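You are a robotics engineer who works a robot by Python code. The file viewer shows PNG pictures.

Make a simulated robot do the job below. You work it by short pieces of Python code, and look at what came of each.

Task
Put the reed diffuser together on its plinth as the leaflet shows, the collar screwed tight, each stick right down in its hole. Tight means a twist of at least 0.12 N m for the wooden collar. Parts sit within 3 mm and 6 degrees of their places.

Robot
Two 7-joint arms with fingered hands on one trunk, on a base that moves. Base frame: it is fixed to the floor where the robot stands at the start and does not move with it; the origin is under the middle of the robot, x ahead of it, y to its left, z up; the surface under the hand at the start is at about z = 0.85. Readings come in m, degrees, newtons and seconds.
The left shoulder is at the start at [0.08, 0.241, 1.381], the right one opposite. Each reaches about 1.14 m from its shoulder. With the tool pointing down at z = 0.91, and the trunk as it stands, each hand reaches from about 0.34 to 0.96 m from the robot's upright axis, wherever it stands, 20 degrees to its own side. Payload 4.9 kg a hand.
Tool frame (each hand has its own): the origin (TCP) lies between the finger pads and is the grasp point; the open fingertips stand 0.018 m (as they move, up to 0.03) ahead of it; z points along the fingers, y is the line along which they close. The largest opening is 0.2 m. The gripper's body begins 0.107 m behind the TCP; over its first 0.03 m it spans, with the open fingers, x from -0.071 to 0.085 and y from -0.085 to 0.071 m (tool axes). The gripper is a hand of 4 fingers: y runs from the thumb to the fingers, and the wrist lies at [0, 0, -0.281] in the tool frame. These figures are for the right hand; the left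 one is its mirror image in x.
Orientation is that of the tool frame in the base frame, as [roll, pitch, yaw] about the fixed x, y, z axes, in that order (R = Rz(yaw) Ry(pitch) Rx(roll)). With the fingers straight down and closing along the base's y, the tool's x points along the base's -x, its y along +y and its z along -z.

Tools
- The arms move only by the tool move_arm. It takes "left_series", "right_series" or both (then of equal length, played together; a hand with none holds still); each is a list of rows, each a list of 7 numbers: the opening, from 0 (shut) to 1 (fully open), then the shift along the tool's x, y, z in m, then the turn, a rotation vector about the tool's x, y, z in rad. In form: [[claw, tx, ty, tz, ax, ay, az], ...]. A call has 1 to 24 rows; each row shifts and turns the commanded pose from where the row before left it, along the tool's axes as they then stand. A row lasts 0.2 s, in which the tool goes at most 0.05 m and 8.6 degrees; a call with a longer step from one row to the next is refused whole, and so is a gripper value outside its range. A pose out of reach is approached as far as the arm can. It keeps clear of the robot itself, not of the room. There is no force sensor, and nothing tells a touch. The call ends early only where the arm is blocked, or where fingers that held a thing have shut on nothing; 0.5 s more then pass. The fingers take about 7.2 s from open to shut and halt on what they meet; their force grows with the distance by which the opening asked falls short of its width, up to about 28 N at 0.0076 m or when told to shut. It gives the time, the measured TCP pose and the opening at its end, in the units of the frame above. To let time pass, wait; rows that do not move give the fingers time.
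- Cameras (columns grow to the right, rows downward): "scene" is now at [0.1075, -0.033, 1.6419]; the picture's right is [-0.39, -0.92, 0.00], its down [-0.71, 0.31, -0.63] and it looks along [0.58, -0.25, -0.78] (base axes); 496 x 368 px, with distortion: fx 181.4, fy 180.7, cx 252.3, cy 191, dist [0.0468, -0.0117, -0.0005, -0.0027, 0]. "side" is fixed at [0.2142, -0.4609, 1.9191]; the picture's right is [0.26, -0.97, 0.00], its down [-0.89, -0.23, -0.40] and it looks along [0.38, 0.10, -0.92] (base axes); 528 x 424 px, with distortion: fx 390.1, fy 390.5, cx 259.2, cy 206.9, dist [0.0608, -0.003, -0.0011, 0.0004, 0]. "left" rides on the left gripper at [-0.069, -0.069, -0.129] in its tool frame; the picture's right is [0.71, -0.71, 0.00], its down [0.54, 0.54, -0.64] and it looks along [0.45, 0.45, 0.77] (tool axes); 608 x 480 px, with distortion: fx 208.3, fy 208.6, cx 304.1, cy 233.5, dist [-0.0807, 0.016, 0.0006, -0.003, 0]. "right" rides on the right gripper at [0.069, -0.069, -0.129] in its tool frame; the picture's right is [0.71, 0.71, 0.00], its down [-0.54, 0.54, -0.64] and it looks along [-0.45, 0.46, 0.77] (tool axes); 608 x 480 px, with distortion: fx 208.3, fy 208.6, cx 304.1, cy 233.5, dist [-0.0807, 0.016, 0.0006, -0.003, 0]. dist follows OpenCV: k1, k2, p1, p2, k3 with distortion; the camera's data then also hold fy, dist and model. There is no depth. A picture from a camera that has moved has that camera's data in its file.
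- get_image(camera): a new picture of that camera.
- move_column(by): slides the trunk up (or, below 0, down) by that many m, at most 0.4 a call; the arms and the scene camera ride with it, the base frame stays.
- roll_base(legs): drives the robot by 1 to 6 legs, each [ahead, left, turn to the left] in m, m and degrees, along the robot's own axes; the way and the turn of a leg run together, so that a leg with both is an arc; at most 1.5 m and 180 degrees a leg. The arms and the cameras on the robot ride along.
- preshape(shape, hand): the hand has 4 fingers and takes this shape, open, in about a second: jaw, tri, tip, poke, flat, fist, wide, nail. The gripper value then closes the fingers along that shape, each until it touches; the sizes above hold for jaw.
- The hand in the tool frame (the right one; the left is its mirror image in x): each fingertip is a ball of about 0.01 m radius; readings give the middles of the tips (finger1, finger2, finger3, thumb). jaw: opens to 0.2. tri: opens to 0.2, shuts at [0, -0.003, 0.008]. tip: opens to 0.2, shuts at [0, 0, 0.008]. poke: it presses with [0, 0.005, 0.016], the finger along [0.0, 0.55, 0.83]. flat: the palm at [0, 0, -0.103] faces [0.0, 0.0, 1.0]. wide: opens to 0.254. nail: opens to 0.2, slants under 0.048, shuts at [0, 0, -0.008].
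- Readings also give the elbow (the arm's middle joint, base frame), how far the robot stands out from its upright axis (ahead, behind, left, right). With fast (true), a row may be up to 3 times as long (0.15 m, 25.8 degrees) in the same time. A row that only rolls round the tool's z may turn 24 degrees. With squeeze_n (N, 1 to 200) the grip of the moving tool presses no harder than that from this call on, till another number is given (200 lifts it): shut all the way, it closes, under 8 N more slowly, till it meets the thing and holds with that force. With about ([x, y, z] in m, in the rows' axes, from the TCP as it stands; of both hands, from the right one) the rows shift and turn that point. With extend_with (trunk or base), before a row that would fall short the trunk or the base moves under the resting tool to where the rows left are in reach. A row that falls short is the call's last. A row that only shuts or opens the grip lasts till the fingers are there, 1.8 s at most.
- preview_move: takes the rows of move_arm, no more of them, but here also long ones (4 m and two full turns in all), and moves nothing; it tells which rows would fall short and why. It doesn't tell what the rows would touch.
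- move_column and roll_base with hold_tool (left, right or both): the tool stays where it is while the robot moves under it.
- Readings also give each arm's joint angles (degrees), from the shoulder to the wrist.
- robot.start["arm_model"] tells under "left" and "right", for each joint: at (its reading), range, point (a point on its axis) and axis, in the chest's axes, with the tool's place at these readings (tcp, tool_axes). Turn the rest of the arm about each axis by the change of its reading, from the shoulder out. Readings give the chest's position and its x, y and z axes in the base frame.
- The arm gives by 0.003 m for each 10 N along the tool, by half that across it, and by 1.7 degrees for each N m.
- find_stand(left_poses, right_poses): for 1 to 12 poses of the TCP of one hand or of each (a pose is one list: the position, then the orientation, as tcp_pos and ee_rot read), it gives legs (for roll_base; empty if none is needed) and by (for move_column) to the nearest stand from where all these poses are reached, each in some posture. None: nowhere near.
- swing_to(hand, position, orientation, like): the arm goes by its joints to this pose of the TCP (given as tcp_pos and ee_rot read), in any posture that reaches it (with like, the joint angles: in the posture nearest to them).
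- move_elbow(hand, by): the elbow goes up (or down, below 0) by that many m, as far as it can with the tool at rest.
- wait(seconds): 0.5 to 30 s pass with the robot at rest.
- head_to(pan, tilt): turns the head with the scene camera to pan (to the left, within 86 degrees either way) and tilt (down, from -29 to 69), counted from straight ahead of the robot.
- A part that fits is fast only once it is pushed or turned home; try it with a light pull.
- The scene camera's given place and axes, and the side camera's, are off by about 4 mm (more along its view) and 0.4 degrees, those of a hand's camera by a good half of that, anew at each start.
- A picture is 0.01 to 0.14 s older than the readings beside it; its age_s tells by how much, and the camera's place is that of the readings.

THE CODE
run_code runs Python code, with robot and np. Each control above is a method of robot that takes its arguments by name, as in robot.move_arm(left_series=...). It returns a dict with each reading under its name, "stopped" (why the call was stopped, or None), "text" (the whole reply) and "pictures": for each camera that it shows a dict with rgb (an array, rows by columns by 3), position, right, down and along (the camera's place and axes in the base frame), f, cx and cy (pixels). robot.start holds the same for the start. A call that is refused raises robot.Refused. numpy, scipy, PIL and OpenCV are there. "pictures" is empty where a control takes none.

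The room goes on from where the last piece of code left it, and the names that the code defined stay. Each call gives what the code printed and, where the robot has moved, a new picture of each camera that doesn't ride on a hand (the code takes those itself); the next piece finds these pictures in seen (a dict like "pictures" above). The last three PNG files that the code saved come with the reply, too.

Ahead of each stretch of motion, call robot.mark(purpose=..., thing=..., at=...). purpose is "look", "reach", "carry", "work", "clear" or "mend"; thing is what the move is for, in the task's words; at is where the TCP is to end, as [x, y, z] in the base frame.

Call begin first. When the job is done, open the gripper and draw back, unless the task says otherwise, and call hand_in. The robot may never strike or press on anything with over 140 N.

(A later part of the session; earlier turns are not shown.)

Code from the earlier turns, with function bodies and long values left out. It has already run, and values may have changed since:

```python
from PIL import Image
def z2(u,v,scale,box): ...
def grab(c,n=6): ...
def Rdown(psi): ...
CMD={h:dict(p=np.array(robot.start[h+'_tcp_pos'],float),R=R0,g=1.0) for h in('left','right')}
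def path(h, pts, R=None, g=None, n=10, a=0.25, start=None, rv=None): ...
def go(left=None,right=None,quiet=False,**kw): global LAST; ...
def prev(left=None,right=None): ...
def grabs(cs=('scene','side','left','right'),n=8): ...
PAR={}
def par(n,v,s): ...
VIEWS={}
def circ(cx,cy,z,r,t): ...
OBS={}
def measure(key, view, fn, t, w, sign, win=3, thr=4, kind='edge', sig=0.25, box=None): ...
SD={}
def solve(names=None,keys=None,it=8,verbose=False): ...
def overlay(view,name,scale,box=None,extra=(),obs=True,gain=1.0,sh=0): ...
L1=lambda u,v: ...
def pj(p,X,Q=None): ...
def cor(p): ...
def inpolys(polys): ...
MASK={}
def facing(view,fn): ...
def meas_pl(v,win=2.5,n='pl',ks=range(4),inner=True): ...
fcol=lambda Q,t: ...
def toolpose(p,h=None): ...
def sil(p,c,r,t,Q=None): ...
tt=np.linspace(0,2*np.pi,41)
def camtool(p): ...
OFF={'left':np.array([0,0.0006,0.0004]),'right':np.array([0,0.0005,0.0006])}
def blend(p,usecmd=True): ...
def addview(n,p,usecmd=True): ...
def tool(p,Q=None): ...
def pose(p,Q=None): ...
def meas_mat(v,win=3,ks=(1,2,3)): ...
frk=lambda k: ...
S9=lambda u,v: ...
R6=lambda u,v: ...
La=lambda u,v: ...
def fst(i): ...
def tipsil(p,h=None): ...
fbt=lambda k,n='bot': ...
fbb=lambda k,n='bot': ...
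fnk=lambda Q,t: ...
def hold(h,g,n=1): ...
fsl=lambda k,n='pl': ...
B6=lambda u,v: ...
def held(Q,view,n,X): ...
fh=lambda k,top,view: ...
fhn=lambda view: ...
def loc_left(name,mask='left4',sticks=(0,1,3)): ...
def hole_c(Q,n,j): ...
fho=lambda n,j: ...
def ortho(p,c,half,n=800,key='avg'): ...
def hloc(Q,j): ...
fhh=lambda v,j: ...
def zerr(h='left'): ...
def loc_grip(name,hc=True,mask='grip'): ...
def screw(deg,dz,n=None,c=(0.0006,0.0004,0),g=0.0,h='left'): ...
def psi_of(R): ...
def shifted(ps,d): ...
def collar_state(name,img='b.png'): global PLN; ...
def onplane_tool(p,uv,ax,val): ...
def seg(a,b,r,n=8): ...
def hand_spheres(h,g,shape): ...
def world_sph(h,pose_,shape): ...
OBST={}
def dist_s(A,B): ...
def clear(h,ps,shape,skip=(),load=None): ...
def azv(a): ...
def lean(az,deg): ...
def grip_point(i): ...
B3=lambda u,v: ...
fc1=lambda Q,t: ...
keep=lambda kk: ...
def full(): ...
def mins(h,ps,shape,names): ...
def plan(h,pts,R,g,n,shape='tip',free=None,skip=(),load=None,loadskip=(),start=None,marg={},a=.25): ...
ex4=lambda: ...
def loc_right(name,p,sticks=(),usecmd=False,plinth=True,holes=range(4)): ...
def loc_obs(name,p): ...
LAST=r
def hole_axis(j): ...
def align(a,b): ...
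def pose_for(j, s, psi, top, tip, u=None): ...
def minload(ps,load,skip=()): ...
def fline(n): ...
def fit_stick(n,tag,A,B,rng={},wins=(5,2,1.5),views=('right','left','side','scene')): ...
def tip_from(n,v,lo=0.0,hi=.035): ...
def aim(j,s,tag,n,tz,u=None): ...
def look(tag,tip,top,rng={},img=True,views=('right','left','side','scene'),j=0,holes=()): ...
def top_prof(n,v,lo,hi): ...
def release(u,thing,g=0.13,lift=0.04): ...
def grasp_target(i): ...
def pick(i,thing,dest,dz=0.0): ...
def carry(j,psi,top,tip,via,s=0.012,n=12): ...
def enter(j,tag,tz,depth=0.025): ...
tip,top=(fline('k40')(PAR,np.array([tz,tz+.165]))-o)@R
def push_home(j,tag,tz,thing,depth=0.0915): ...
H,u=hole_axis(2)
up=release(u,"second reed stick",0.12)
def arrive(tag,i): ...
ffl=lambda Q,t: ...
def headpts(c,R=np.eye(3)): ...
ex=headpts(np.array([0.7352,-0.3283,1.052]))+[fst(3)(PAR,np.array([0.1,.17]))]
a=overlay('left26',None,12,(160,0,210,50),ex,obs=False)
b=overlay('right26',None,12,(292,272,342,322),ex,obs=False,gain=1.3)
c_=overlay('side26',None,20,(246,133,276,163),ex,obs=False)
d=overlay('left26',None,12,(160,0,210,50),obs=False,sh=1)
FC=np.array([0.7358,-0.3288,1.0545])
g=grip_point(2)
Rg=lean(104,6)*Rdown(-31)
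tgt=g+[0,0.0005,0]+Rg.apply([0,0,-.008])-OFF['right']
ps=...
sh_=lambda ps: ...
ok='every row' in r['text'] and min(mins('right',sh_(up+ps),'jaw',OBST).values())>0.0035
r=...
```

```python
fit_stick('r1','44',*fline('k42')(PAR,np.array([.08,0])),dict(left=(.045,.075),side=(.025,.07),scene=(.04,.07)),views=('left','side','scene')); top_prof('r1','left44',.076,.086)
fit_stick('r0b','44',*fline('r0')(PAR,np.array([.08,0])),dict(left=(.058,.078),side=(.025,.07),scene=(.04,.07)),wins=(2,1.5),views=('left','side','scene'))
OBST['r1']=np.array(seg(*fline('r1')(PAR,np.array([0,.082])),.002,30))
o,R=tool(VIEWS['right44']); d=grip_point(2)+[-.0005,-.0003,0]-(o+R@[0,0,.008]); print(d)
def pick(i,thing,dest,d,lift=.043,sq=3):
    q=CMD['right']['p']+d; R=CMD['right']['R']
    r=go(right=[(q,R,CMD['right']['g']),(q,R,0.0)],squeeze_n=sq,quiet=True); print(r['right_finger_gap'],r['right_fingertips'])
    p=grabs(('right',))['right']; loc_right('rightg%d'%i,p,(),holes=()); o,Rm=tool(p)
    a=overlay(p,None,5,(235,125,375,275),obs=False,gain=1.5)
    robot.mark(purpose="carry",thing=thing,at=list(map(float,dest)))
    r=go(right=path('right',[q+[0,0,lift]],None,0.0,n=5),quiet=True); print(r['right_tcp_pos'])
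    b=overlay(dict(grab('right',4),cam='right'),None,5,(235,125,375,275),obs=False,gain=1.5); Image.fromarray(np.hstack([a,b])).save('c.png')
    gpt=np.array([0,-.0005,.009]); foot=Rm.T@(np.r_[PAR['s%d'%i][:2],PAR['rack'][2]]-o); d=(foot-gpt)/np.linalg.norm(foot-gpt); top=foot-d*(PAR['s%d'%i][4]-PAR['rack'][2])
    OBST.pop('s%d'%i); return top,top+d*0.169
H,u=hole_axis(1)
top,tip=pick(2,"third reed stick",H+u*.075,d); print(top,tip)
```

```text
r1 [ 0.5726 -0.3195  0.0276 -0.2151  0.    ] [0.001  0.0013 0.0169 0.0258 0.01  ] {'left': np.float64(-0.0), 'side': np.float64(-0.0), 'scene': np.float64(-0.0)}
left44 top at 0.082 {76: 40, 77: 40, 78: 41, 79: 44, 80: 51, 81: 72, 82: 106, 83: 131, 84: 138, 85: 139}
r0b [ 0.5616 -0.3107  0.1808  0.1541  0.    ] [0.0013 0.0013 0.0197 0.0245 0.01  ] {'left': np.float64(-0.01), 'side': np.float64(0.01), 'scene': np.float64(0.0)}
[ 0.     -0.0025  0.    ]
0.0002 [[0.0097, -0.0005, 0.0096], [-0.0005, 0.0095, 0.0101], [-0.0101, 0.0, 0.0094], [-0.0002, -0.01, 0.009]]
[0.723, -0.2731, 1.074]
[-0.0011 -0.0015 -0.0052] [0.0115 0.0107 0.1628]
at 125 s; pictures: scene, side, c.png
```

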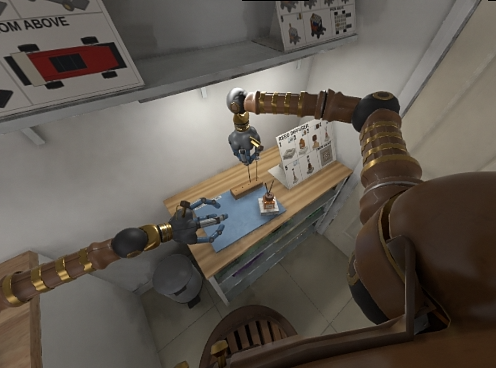

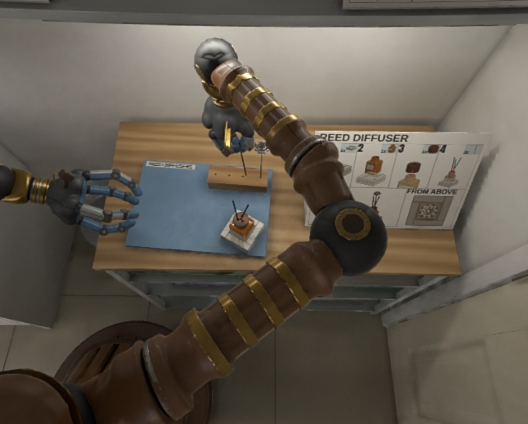

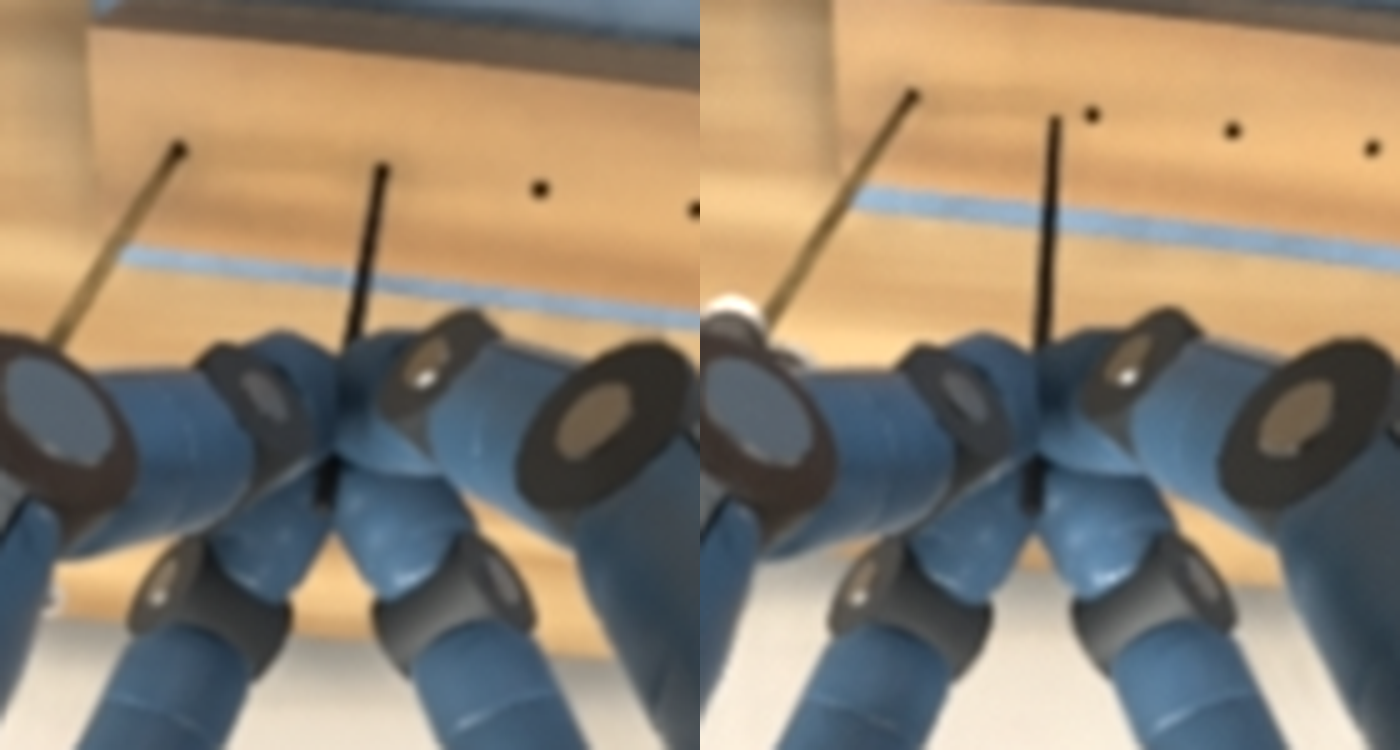

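```python
tip=onplane_tool(VIEWS['rightg2'],z2(355,119,5,(235,125)),2,0.1635); top=np.array([-.0003,-.0008,-.0053]); print(tip)
for psi in(-10,-5,0,3,6,10,15):
    qe,Rq=pose_for(1,-.088,psi,top,tip); print(psi,end=' '); clear('right',[(qe+OFF['right'],Rq,g) for g in(0,.03,.06,.09)],'jaw',skip=[k for k in OBST if k not in('r0','r1')])
def carry(j,psi,top,tip,vias,s=0.012,n=15):
    q,Rq=pose_for(j,s,psi,top,tip); load=np.array(seg(top,tip,.002,40)); p0=CMD['right']['p']
    ps=plan('right',[p0+[-.04,.01,.02]]+[q+np.array(v) for v in vias]+[q],Rq,0.0,n,'jaw',load=load,marg=dict(r0=.02,r1=.02))
    clear('right',sh_(ps),'jaw'); clear('right',sh_(ps),'jaw',load=load); r=prev(right=ps); print(np.array([x[0]+x[1].apply(tip) for x in sh_(ps)]))
    return ps,('every row' in r['text'] and min(mins('right',sh_(ps),'jaw',OBST).values())>0.01 and minload(sh_(ps),load)>0.003)
ps,ok=carry(1,3,top,tip,[[.08,.075,0],[-.01,.07,.01],[-.02,0,.015]]); print(ok)
```

```text
[0.0057 0.0011 0.1635]
-10 right  {'r0': (8.3, 3), 'r1': (1.7, 3)}
-5 right  {'r0': (8.0, 3), 'r1': (3.0, 3)}
0 right  {'r0': (6.4, 3), 'r1': (4.3, 3)}
3 right  {'r0': (5.1, 3), 'r1': (5.2, 3)}
6 right  {'r0': (3.7, 3), 'r1': (6.1, 3)}
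10 right  {'r0': (1.8, 3), 'r1': (7.3, 3)}
15 right  {'r0': (-0.2, 3), 'r1': (8.9, 3)}
right  {'s3': (38.5, 0), 'flower': (14.5, 0), 'leaflet': (137.9, 0), 'shelf': (18.0, 0), 'bottle': (130.6, 4), 'lefthand': (152.5, 7), 'rack': (153.8, 0), 'r0': (56.3, 6), 'r1': (77.5, 6)}
right load {'s3': (38.3, 0), 'flower': (31.2, 0), 'leaflet': (182.6, 0), 'shelf': (313.4, 5), 'bottle': (10.3, 14), 'lefthand': (189.5, 7), 'rack': (9.4, 0), 'r0': (12.0, 13), 'r1': (10.9, 14)}
every row is in reach
right fingertips at the last pose, as now bent (base frame): [[0.52, -0.31, 1.128], [0.531, -0.3, 1.128], [0.54, -0.309, 1.132], [0.53, -0.319, 1.131]]
[[ 0.7177 -0.2871  0.9121]
 [ 0.7057 -0.2873  0.9157]
 [ 0.6881 -0.2868  0.9222]
 [ 0.667  -0.2851  0.9316]
 [ 0.6462 -0.2825  0.9415]
 [ 0.626  -0.2803  0.9508]
 [ 0.606  -0.2795  0.9592]
 [ 0.5867 -0.281   0.9666]
 [ 0.5693 -0.2853  0.9729]
 [ 0.5555 -0.2924  0.9778]
 [ 0.5473 -0.302   0.9811]
 [ 0.5466 -0.312   0.9822]
 [ 0.5511 -0.319   0.9815]
 [ 0.5561 -0.3228  0.9802]
 [ 0.5582 -0.3239  0.9797]]
True
at 125 s; pictures: scene, side
```

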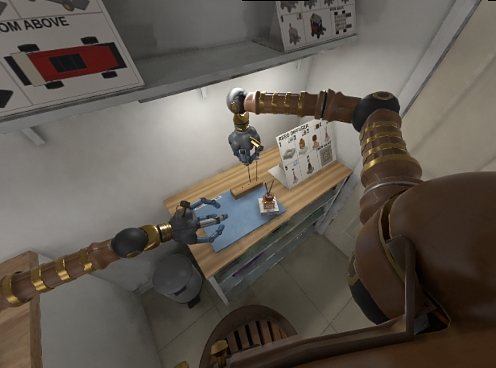

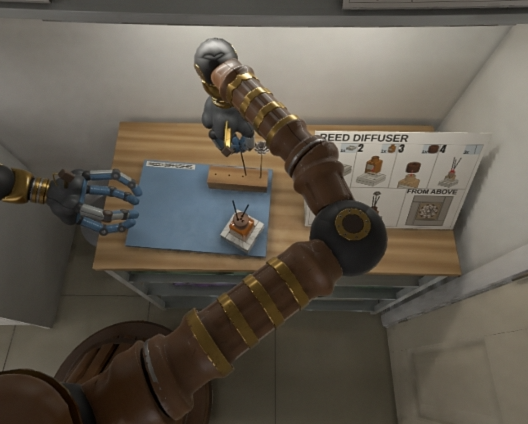

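```python
r=go(right=ps)
tz=look('45',tip,top,dict(left=(.025,.11)),j=1); print('tip by left',tip_from('k45','left45'))
```

```text
t 128.5 stopped None
right pos [0.5289, -0.3106, 1.1392] rot [-174.1, 12.5, -176.6] gap 0.0002 | err mm [0.9 0.8 1.5] deg [ 0.12  0.07 -0.3 ]
  joints [71.1, 97.2, -87.3, 138.2, 82.8, -86.3, -25.0] elbow [0.2619, -0.6468, 1.434] tips [[0.0097, -0.0005, 0.0096], [-0.0002, 0.0097, 0.0083], [-0.0096, -0.0009, 0.0088], [0.0, -0.0101, 0.009]]
k45 [ 0.5573 -0.3238 -0.1701  0.0838  0.0112] [0.0004 0.0006 0.0049 0.0079 0.01  ] {'right': np.float64(0.0), 'left': np.float64(0.01), 'scene': np.float64(0.46)}
tool-cmd [-0.0001  0.0019  0.0016] tip z 0.011238022716004381 in tool [[ 0.0084  0.0016  0.1628]
 [-0.0005 -0.     -0.0053]]
miss at mouth [-0.0032  0.0011] slope [-0.1701  0.0838] [-0.1916  0.0833]
tip by left 0.011013276025192701
at 128 s; pictures: scene, side, a.png, b.png
```

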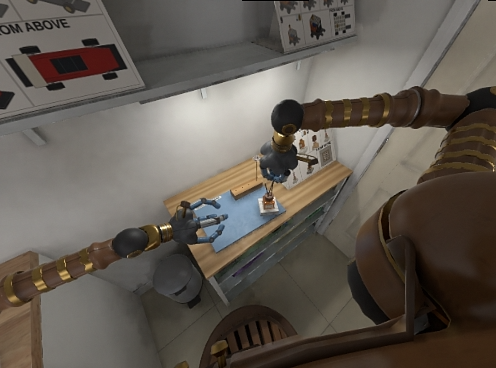

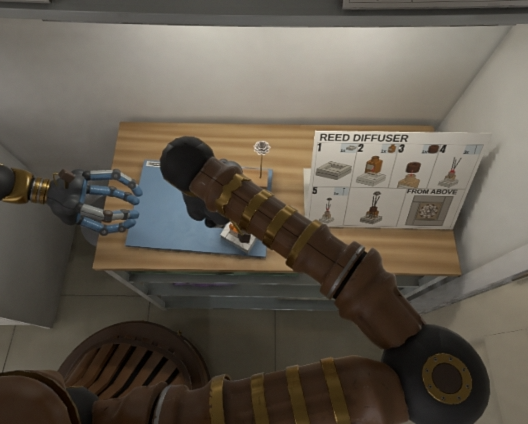

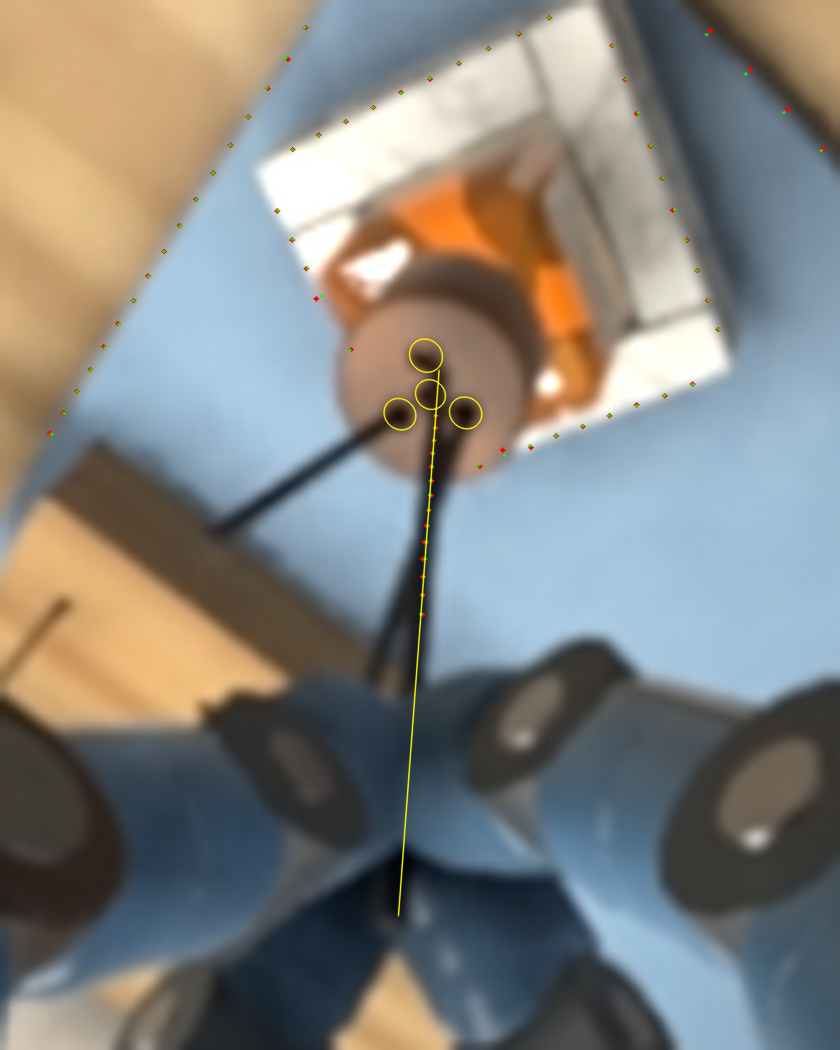

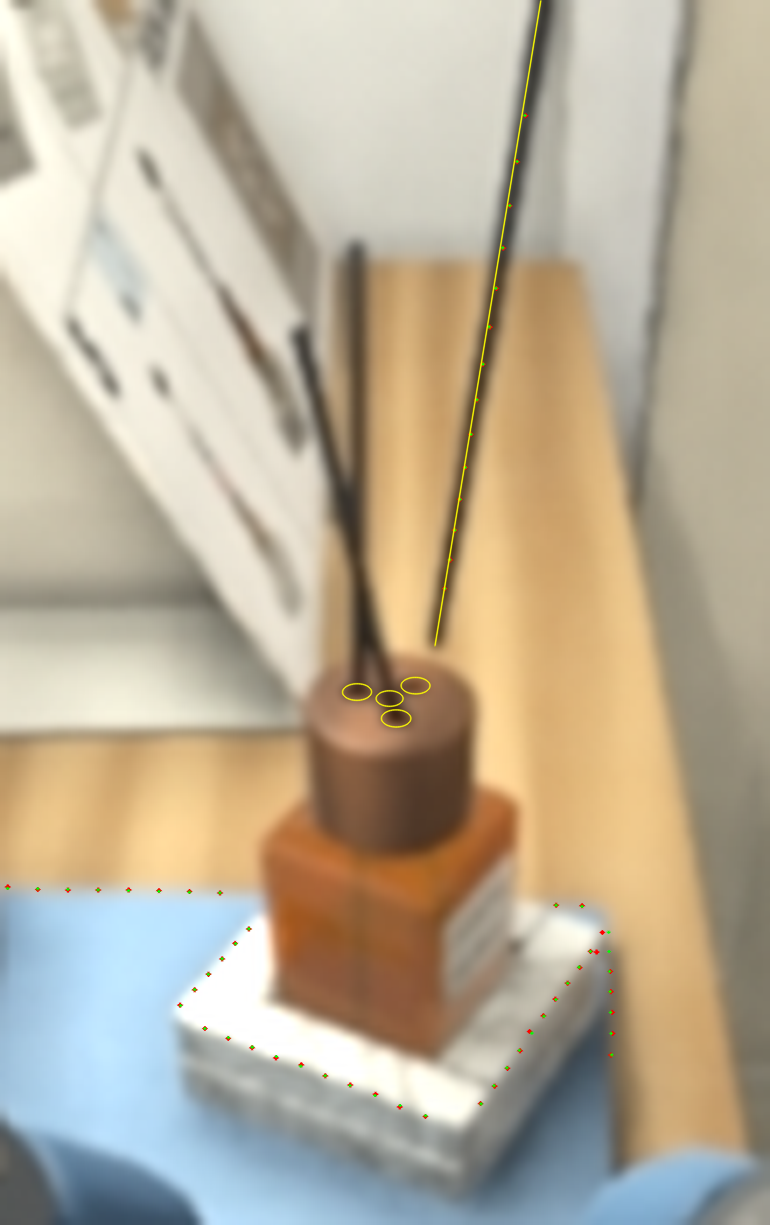

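```python
def refit(tag,tr):
    n='k'+tag
    for v in('side','scene'): OBS.pop((('line',n),v+tag),None)
    for it in range(2): measure(('line',n),'right'+tag,fline(n),tr,[1,1,1],-1,1.5,6,kind='line'); solve([n],it=4)
    print(PAR[n],SD[n])
refit('45',np.r_[np.linspace(.014,.02,5),np.linspace(.112,.125,5)])
o,R=tool(VIEWS['right45']); tip,top=(fline('k45')(PAR,np.array([tz,tz+.165]))-o)@R
q,Rq=aim(1,0.003,'45','k45',tz)
r=go(right=path('right',[q+u*.005,q],Rq,0.0,n=3))
tz=look('46',tip,top,dict(left=(.02,.11)),j=1,views=('right','left'))
```

```text
[ 0.5574 -0.3241 -0.1714  0.085   0.0112] [0.0004 0.0005 0.0048 0.0055 0.01  ]
t 129.3 stopped None
right pos [0.5292, -0.3114, 1.1305] rot [-174.2, 13.6, -176.1] gap 0.0002 | err mm [-0.1  1.9  1.6] deg [0.2  0.1  0.11]
  joints [71.7, 96.4, -88.5, 139.0, 80.3, -85.5, -24.9] elbow [0.2582, -0.6478, 1.4273] tips [[0.0097, -0.0005, 0.0096], [-0.0002, 0.0097, 0.0083], [-0.0096, -0.0009, 0.0088], [0.0, -0.0101, 0.009]]
k46 [ 0.5601 -0.3243 -0.1913  0.0817  0.0029] [0.0004 0.0006 0.0047 0.0078 0.01  ] {'right': np.float64(-0.01), 'left': np.float64(-0.0)}
tool-cmd [-0.0004  0.0021  0.0015] tip z 0.0028815492163832834 in tool [[ 0.0086  0.0015  0.1628]
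 [-0.0004  0.     -0.0049]]
miss at mouth [-0.0004  0.0005] slope [-0.1913  0.0817] [-0.1916  0.0833]
at 129 s; pictures: scene, side, a.png, b.png
```

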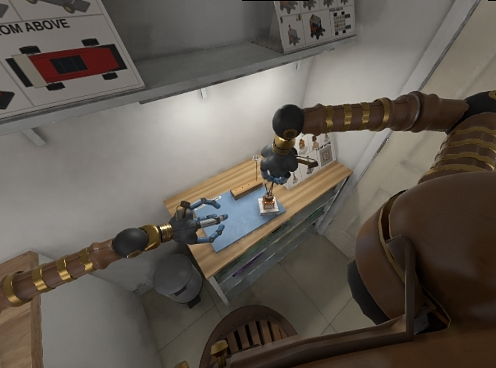

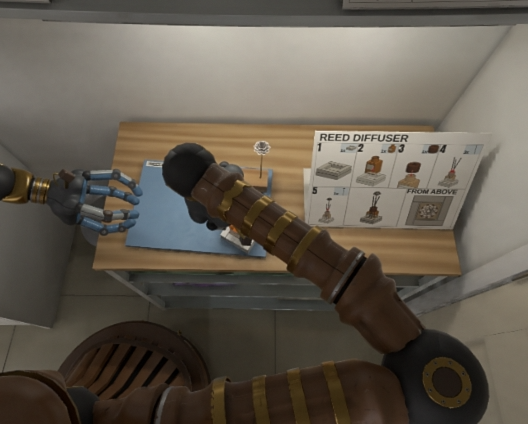

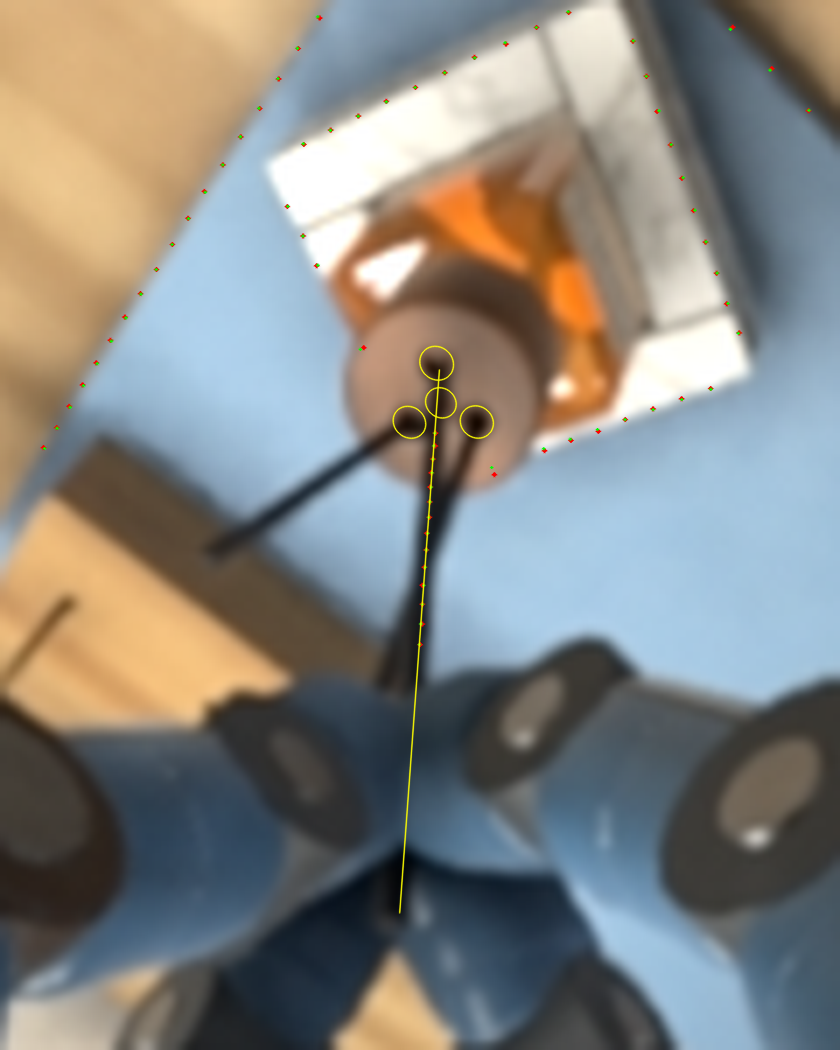

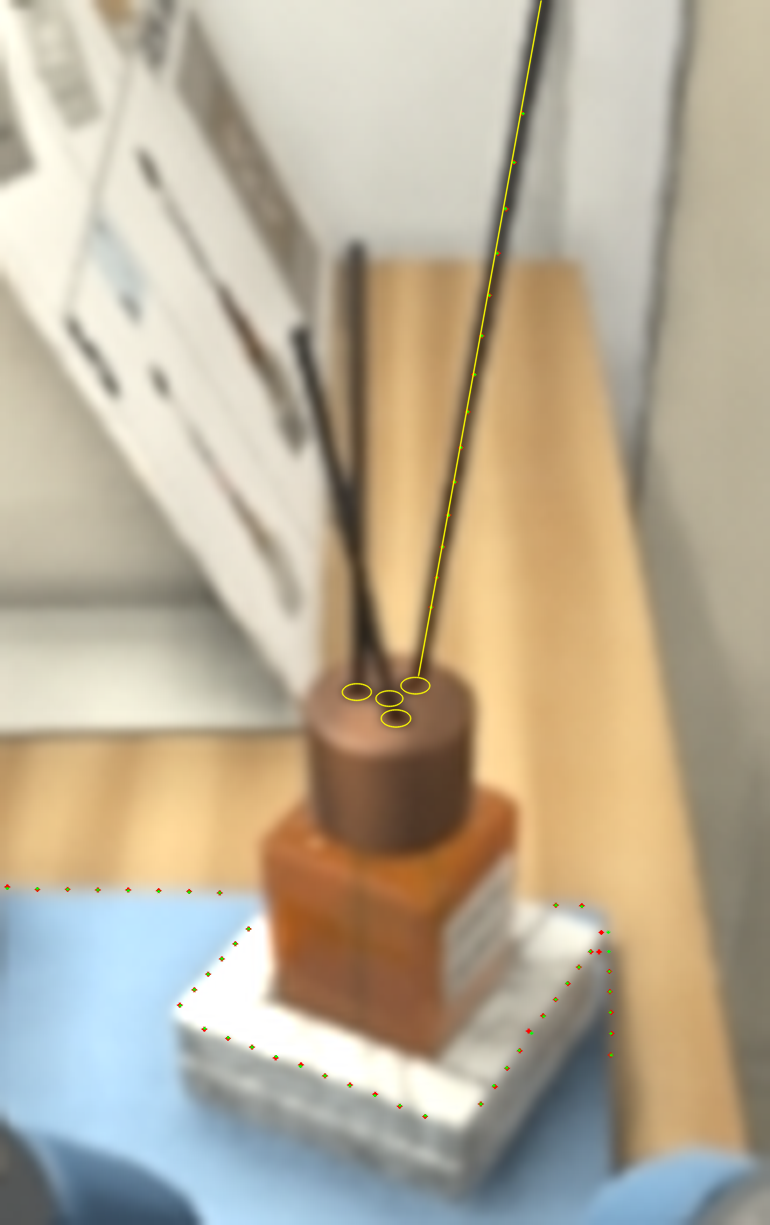

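```python
q0,Rq=aim(1,0.0005,'46','k46',tz); q,_=aim(1,-0.025,'46','k46',tz)
ps=[(q0,Rq,0.0)]; ps+=path('right',[q],None,0.0,n=5,start=ps[0])
qe,_=aim(1,-0.092,'46','k46',tz); r=prev(right=ps+[(qe,Rq,0)])
r=go(right=ps)
tz=look('47',tip,top,dict(left=(.02,.10),right=(.02,.085)),j=1,views=('right','left'))
def topv(tag):
    I=VIEWS['right'+tag]['avg'].mean(2)[215:250,300:303].mean(1); return I.round().astype(int)
print(topv('46')); print(topv('47'))
```

```text
every row is in reach
right fingertips at the last pose, as now bent (base frame): [[0.539, -0.32, 1.026], [0.549, -0.311, 1.028], [0.559, -0.32, 1.031], [0.55, -0.33, 1.03]]
t 130.9 stopped None
right pos [0.5337, -0.3127, 1.102] rot [-174.2, 13.6, -176.1] gap 0.0002 | err mm [-1.1  3.1  0.5] deg [0.29 0.12 0.13]
  joints [71.3, 94.3, -92.2, 138.3, 76.1, -84.6, -25.0] elbow [0.2629, -0.6516, 1.4094] tips [[0.0097, -0.0005, 0.0096], [0.0003, 0.0084, 0.0106], [-0.0103, 0.0006, 0.009], [0.0006, -0.0085, 0.0089]]
k47 [ 0.5605 -0.3243 -0.1923  0.0804 -0.0254] [0.0004 0.0006 0.0054 0.0095 0.01  ] {'right': np.float64(-0.09), 'left': np.float64(0.0)}
tool-cmd [-0.0007  0.0028  0.0006] tip z -0.025387345600542233 in tool [[ 0.0083  0.0013  0.1629]
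 [-0.0007 -0.0005 -0.0047]]
miss at mouth [0.0001 0.0006] slope [-0.1923  0.0804] [-0.1916  0.0833]
[ 42  28  14   7   6   7   9  11  12  13  20  31  40  43  44  55  76  95 108 116 120 124 129 132 133 130 125 119 115 113 116 121 127 128 123]
[ 40  27  14   8   7   8  10  10  11  12  19  32  39  40  40  47  63  83  99 110 114 114 115 115 115 115 116 119 122 125 129 130 128 124 118]
at 131 s; pictures: scene, side, a.png, b.png
```

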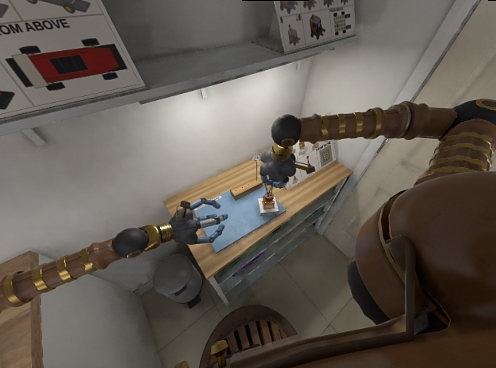

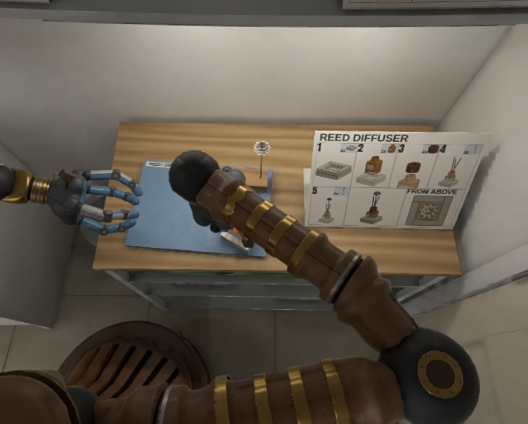

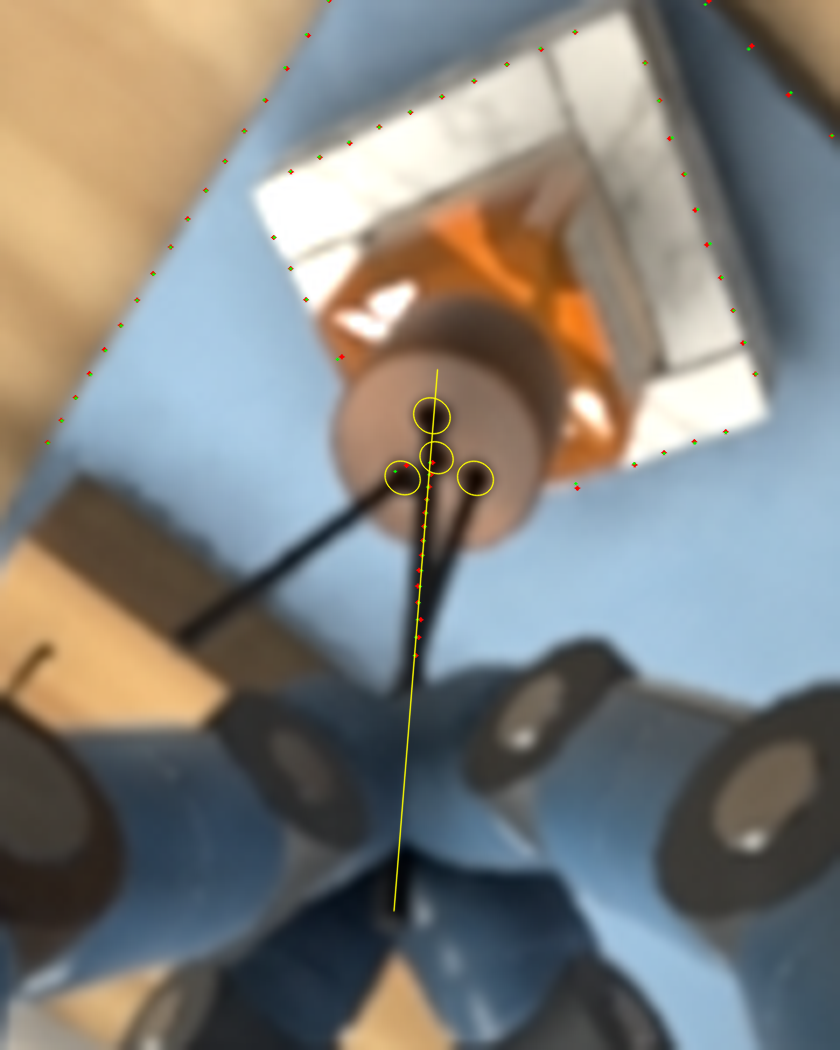

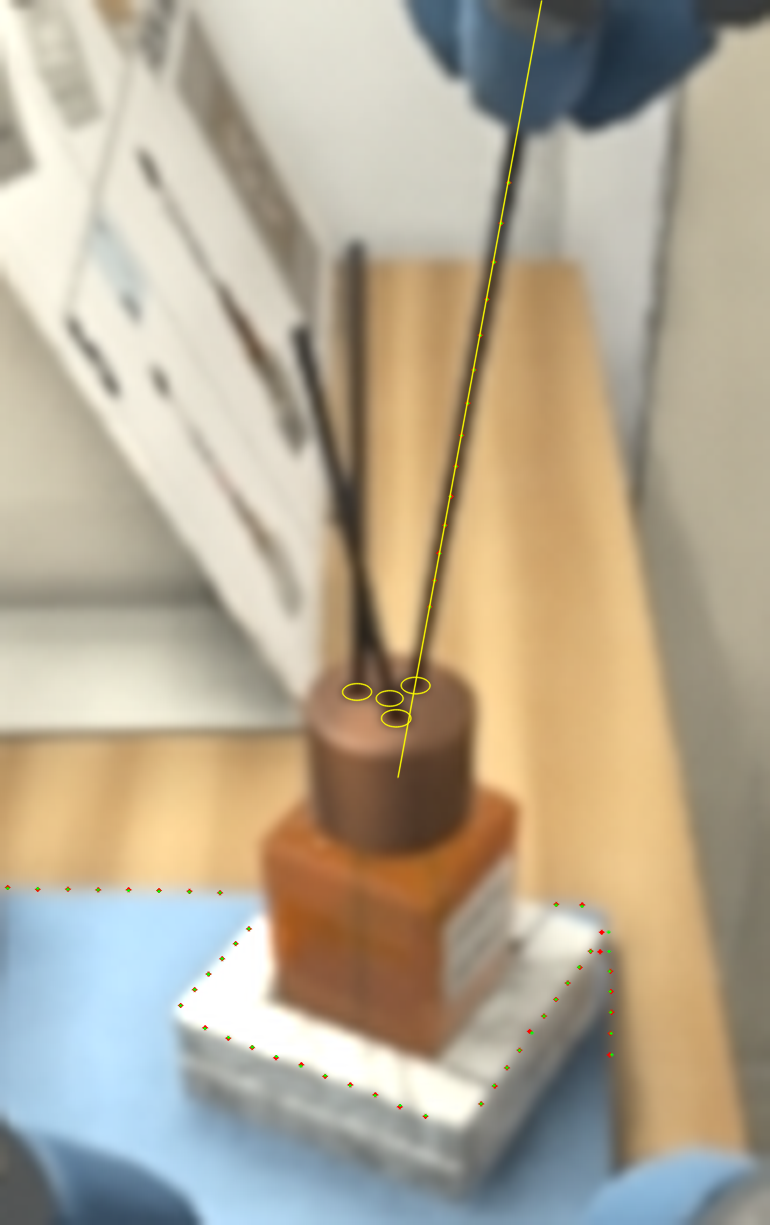

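```python
OFF['right']=np.array([-.0006,.0024,.0012])
r=push_home(1,'47',tz,"third reed stick",0.092)
tz=look('48',tip,top,dict(left=(.015,.043),right=(.012,.03)),views=('right','left'),j=1)
H,u=hole_axis(1); PAR['k48'][:4]=[H[0],H[1],u[0]/u[2],u[1]/u[2]]
top_prof('k48','left48',.074,.09); top_prof('k48','right48',.074,.09)
```

```text
right  {'r0': (5.4, 9), 'r1': (7.8, 10)}
t 133.3 stopped None
right pos [0.5451, -0.3193, 1.0402] rot [-174.0, 13.7, -176.0] gap 0.0002 | err mm [-2.2  2.1  3.4] deg [ 0.26 -0.04  0.22]
  joints [70.6, 90.2, -100.3, 135.6, 67.6, -81.7, -25.7] elbow [0.2694, -0.6479, 1.3722] tips [[0.0097, -0.0005, 0.0096], [-0.0013, 0.0087, 0.0094], [-0.0098, -0.0012, 0.0088], [0.0002, -0.0101, 0.0091]]
k48 [ 0.5598 -0.3221 -0.1876 -0.0195 -0.0869] [0.0005 0.0007 0.0166 0.0264 0.01  ] {'right': np.float64(-0.01), 'left': np.float64(0.01)}
tool-cmd [-0.0028  0.0024  0.0037] tip z -0.08690566383203291 in tool [[ 0.0073  0.0131  0.1619]
 [-0.0016 -0.0051 -0.004 ]]
miss at mouth [-0.0006  0.0028] slope [-0.1876 -0.0195] [-0.1916  0.0833]
left48 top at 0.087 {74: 90, 75: 88, 76: 85, 77: 83, 78: 82, 79: 81, 80: 80, 81: 76, 82: 67, 83: 55, 84: 48, 85: 48, 86: 49, 87: 51, 88: 52, 89: 53}
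right48 top at 0.086 {74: 15, 75: 15, 76: 16, 77: 16, 78: 20, 79: 29, 80: 37, 81: 38, 82: 36, 83: 35, 84: 38, 85: 51, 86: 72, 87: 89, 88: 99, 89: 107}
at 133 s; pictures: scene, side, a.png, b.png
```

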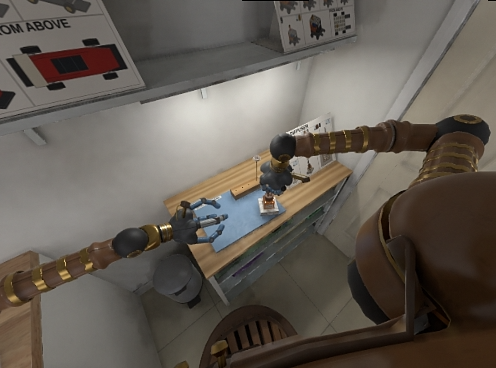

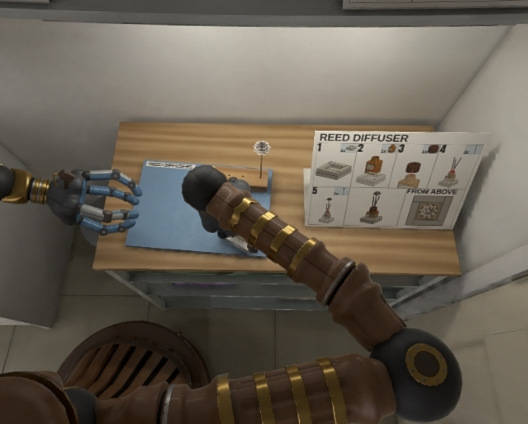

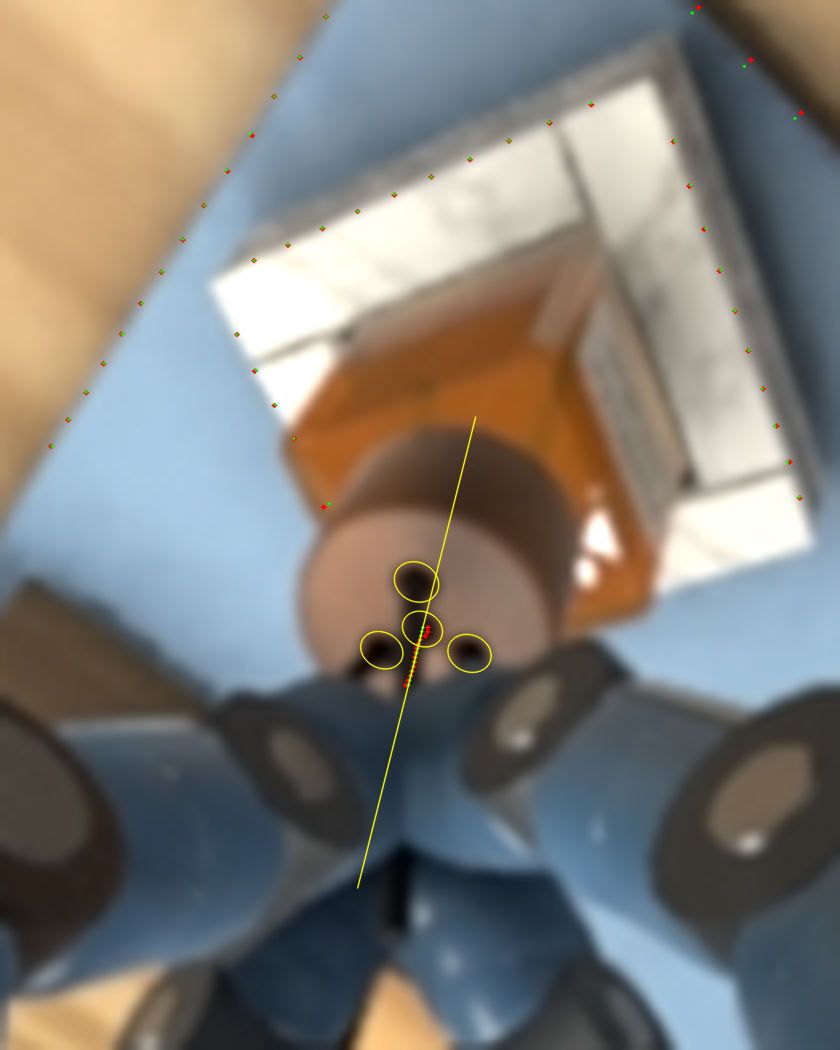

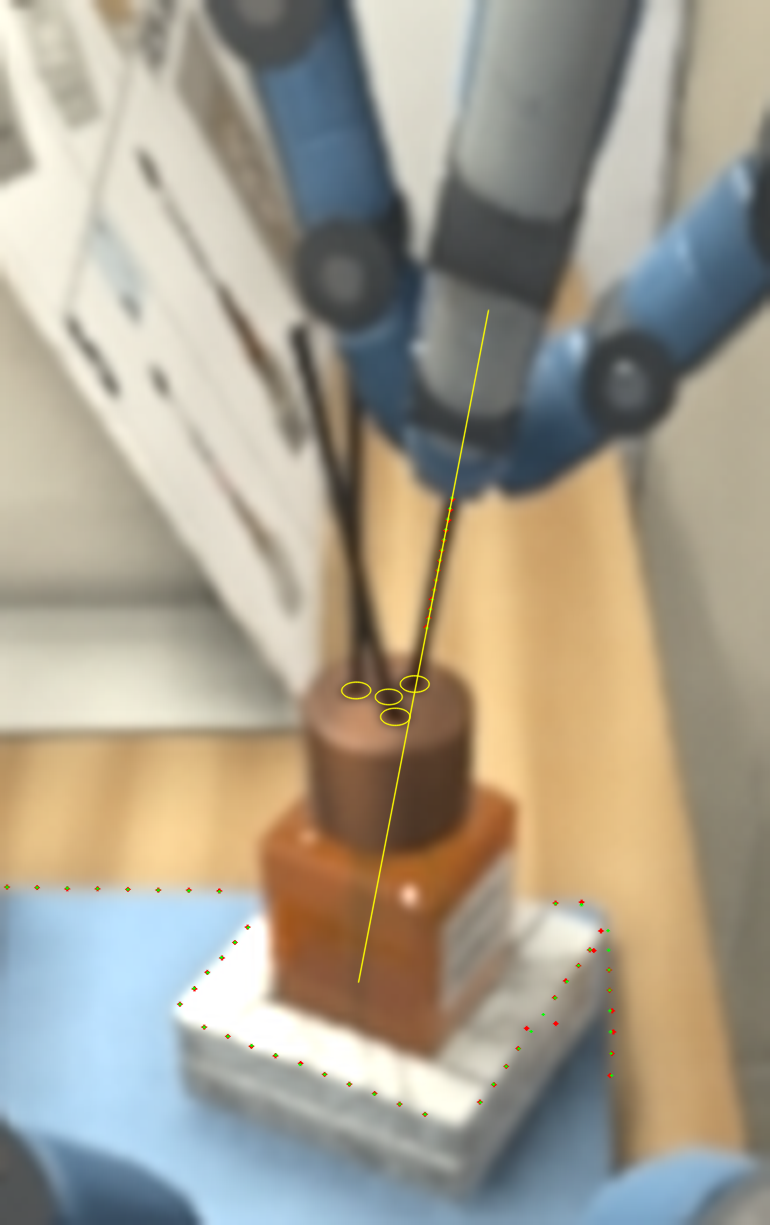

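```python
r=go(right=path('right',[CMD['right']['p']+u*0.0047],None,0.0,n=2),quiet=True)
p=grabs(('right',))['right']; loc_right('right49',p,(),holes=()); print(tool(p)[0]-CMD['right']['p']); top_prof('k48','right49',.074,.086)
OBST['r2']=np.array(seg(*fline('k48')(PAR,np.array([0,.082])),.002,30))
OFF['right']=np.array([-.0006,.0022,.002])
up=release(u,"third reed stick",0.08,0.036)
tgt=FC+[0,0,.0025+.008]-OFF['right']; pre=tgt+[0,0,.0]
Rg=lean(194,1)*Rdown(3)
FL_=OBST['flower']; OBST['flower']=np.array([np.r_[X,.001] for X in np.vstack(headpts(FC))])
best=None
for psi in(3,-15,-31):
    Rg=lean(194,1)*Rdown(psi); st=(up[-1][0],up[-1][1],0.3)
    ps=plan('right',[up[-1][0]+u*.02,tgt+[-.09,-.02,.02],tgt+[-.02,-.005,.025],tgt],Rg,0.46,14,'jaw',start=st,marg=dict(shelf=.024),a=.2)
    clear('right',sh_(up+ps),'jaw')
print(np.array([x[0] for x in ps])); r=prev(right=up+ps)
```

```text
[-0.0023  0.002   0.0007]
right49 top at 0.079 {74: 14, 75: 16, 76: 16, 77: 17, 78: 20, 79: 26, 80: 33, 81: 35, 82: 35, 83: 34, 84: 34, 85: 36}
0.015 [[0.0171, 0.0002, 0.0088], [-0.0004, 0.0172, 0.0081], [-0.0175, -0.0001, 0.008], [-0.0002, -0.018, 0.0078]]
right  {'s3': (33.4, 14), 'flower': (11.7, 14), 'leaflet': (40.0, 16), 'shelf': (17.9, 14), 'bottle': (65.0, 0), 'lefthand': (143.4, 3), 'rack': (144.5, 16), 'r0': (9.3, 0), 'r1': (9.4, 0), 'r2': (4.7, 0)}
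right  {'s3': (33.7, 14), 'flower': (12.0, 14), 'leaflet': (58.9, 16), 'shelf': (19.1, 14), 'bottle': (65.0, 0), 'lefthand': (143.6, 3), 'rack': (144.6, 16), 'r0': (9.3, 0), 'r1': (9.4, 0), 'r2': (4.7, 0)}
right  {'s3': (33.9, 14), 'flower': (12.2, 14), 'leaflet': (64.0, 15), 'shelf': (19.0, 14), 'bottle': (65.0, 0), 'lefthand': (143.1, 3), 'rack': (144.0, 16), 'r0': (9.3, 0), 'r1': (9.4, 0), 'r2': (4.7, 0)}
[[ 0.5418 -0.3181  1.0765]
 [ 0.5484 -0.3194  1.0785]
 [ 0.5613 -0.3246  1.0823]
 [ 0.5776 -0.3328  1.0871]
 [ 0.5948 -0.3412  1.092 ]
 [ 0.6121 -0.3479  1.0967]
 [ 0.6293 -0.3519  1.1004]
 [ 0.6462 -0.3526  1.1024]
 [ 0.6632 -0.35    1.1019]
 [ 0.6807 -0.3448  1.0979]
 [ 0.6997 -0.3385  1.0893]
 [ 0.7188 -0.3335  1.0769]
 [ 0.7318 -0.3314  1.0668]
 [ 0.7364 -0.331   1.063 ]]
every row is in reach
right fingertips at the last pose, as now bent (base frame): [[0.721, -0.319, 1.055], [0.745, -0.313, 1.056], [0.751, -0.337, 1.056], [0.727, -0.344, 1.056]]
at 135 s; pictures: scene, side
```

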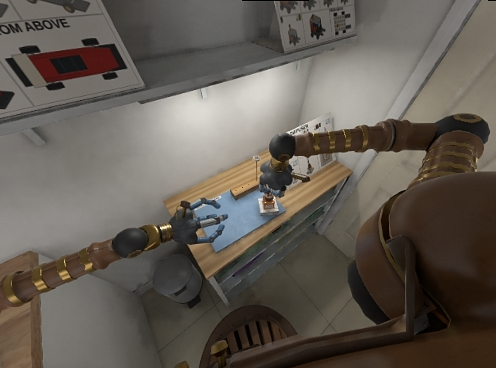

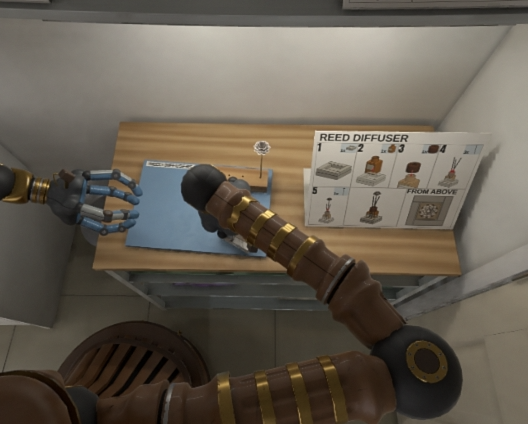

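```python
ps=[(a,b,0.46) for a,b,_ in ps]
robot.mark(purpose="reach",thing="flower stick",at=list(map(float,tgt+OFF['right'])))
r=go(right=up+ps[:10]); rest=ps[10:]
MASK['tip']=MASK['left1']
Pn=grabs(); tag='50'; loc_right('right'+tag,Pn['right'],(3,),holes=()); loc_obs('left'+tag,Pn['left']); addview('side'+tag,Pn['side']); addview('scene'+tag,Pn['scene'])
print(tool(Pn['right'])[0]-CMD['right']['p'])
fit_stick('r2',tag,*fline('k48')(PAR,np.array([.08,0])),dict(left=(.015,.075),side=(.025,.07),scene=(.04,.07)),views=('left',)); top_prof('r2','left50',.076,.086)
overlay('right50','a.png',3,(120,0,490,330),headpts(FC)[:1]+[fst(3)(PAR,np.array([0,.17]))]+tipsil(Pn['right']),gain=1.3);overlay('left50','b.png',5,(125,0,355,175),gain=1.3);
```

```text
t 138.3 stopped None
right pos [0.6813, -0.3416, 1.0977] rot [-179.8, 3.8, 157.0] gap 0.0921 | err mm [ 0.6  3.2 -0.2] deg [0.07 0.24 0.12]
  joints [59.2, 92.0, -91.0, 105.7, 87.8, -87.3, -20.3] elbow [0.3469, -0.6008, 1.3894] tips [[0.0562, 0.0002, 0.0078], [-0.0009, 0.0564, 0.0087], [-0.056, -0.0002, 0.0081], [0.0002, -0.056, 0.0074]]
[-0.0002  0.0041  0.0003]
r2 [ 0.5599 -0.3249 -0.2387  0.0793  0.    ] [0.0009 0.01   0.0092 0.0498 0.01  ] {'left': np.float64(0.01)}
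left50 top at 0.081 {76: 47, 77: 45, 78: 44, 79: 48, 80: 63, 81: 88, 82: 107, 83: 111, 84: 109, 85: 109}
at 138 s; pictures: scene, side, a.png, b.png
```

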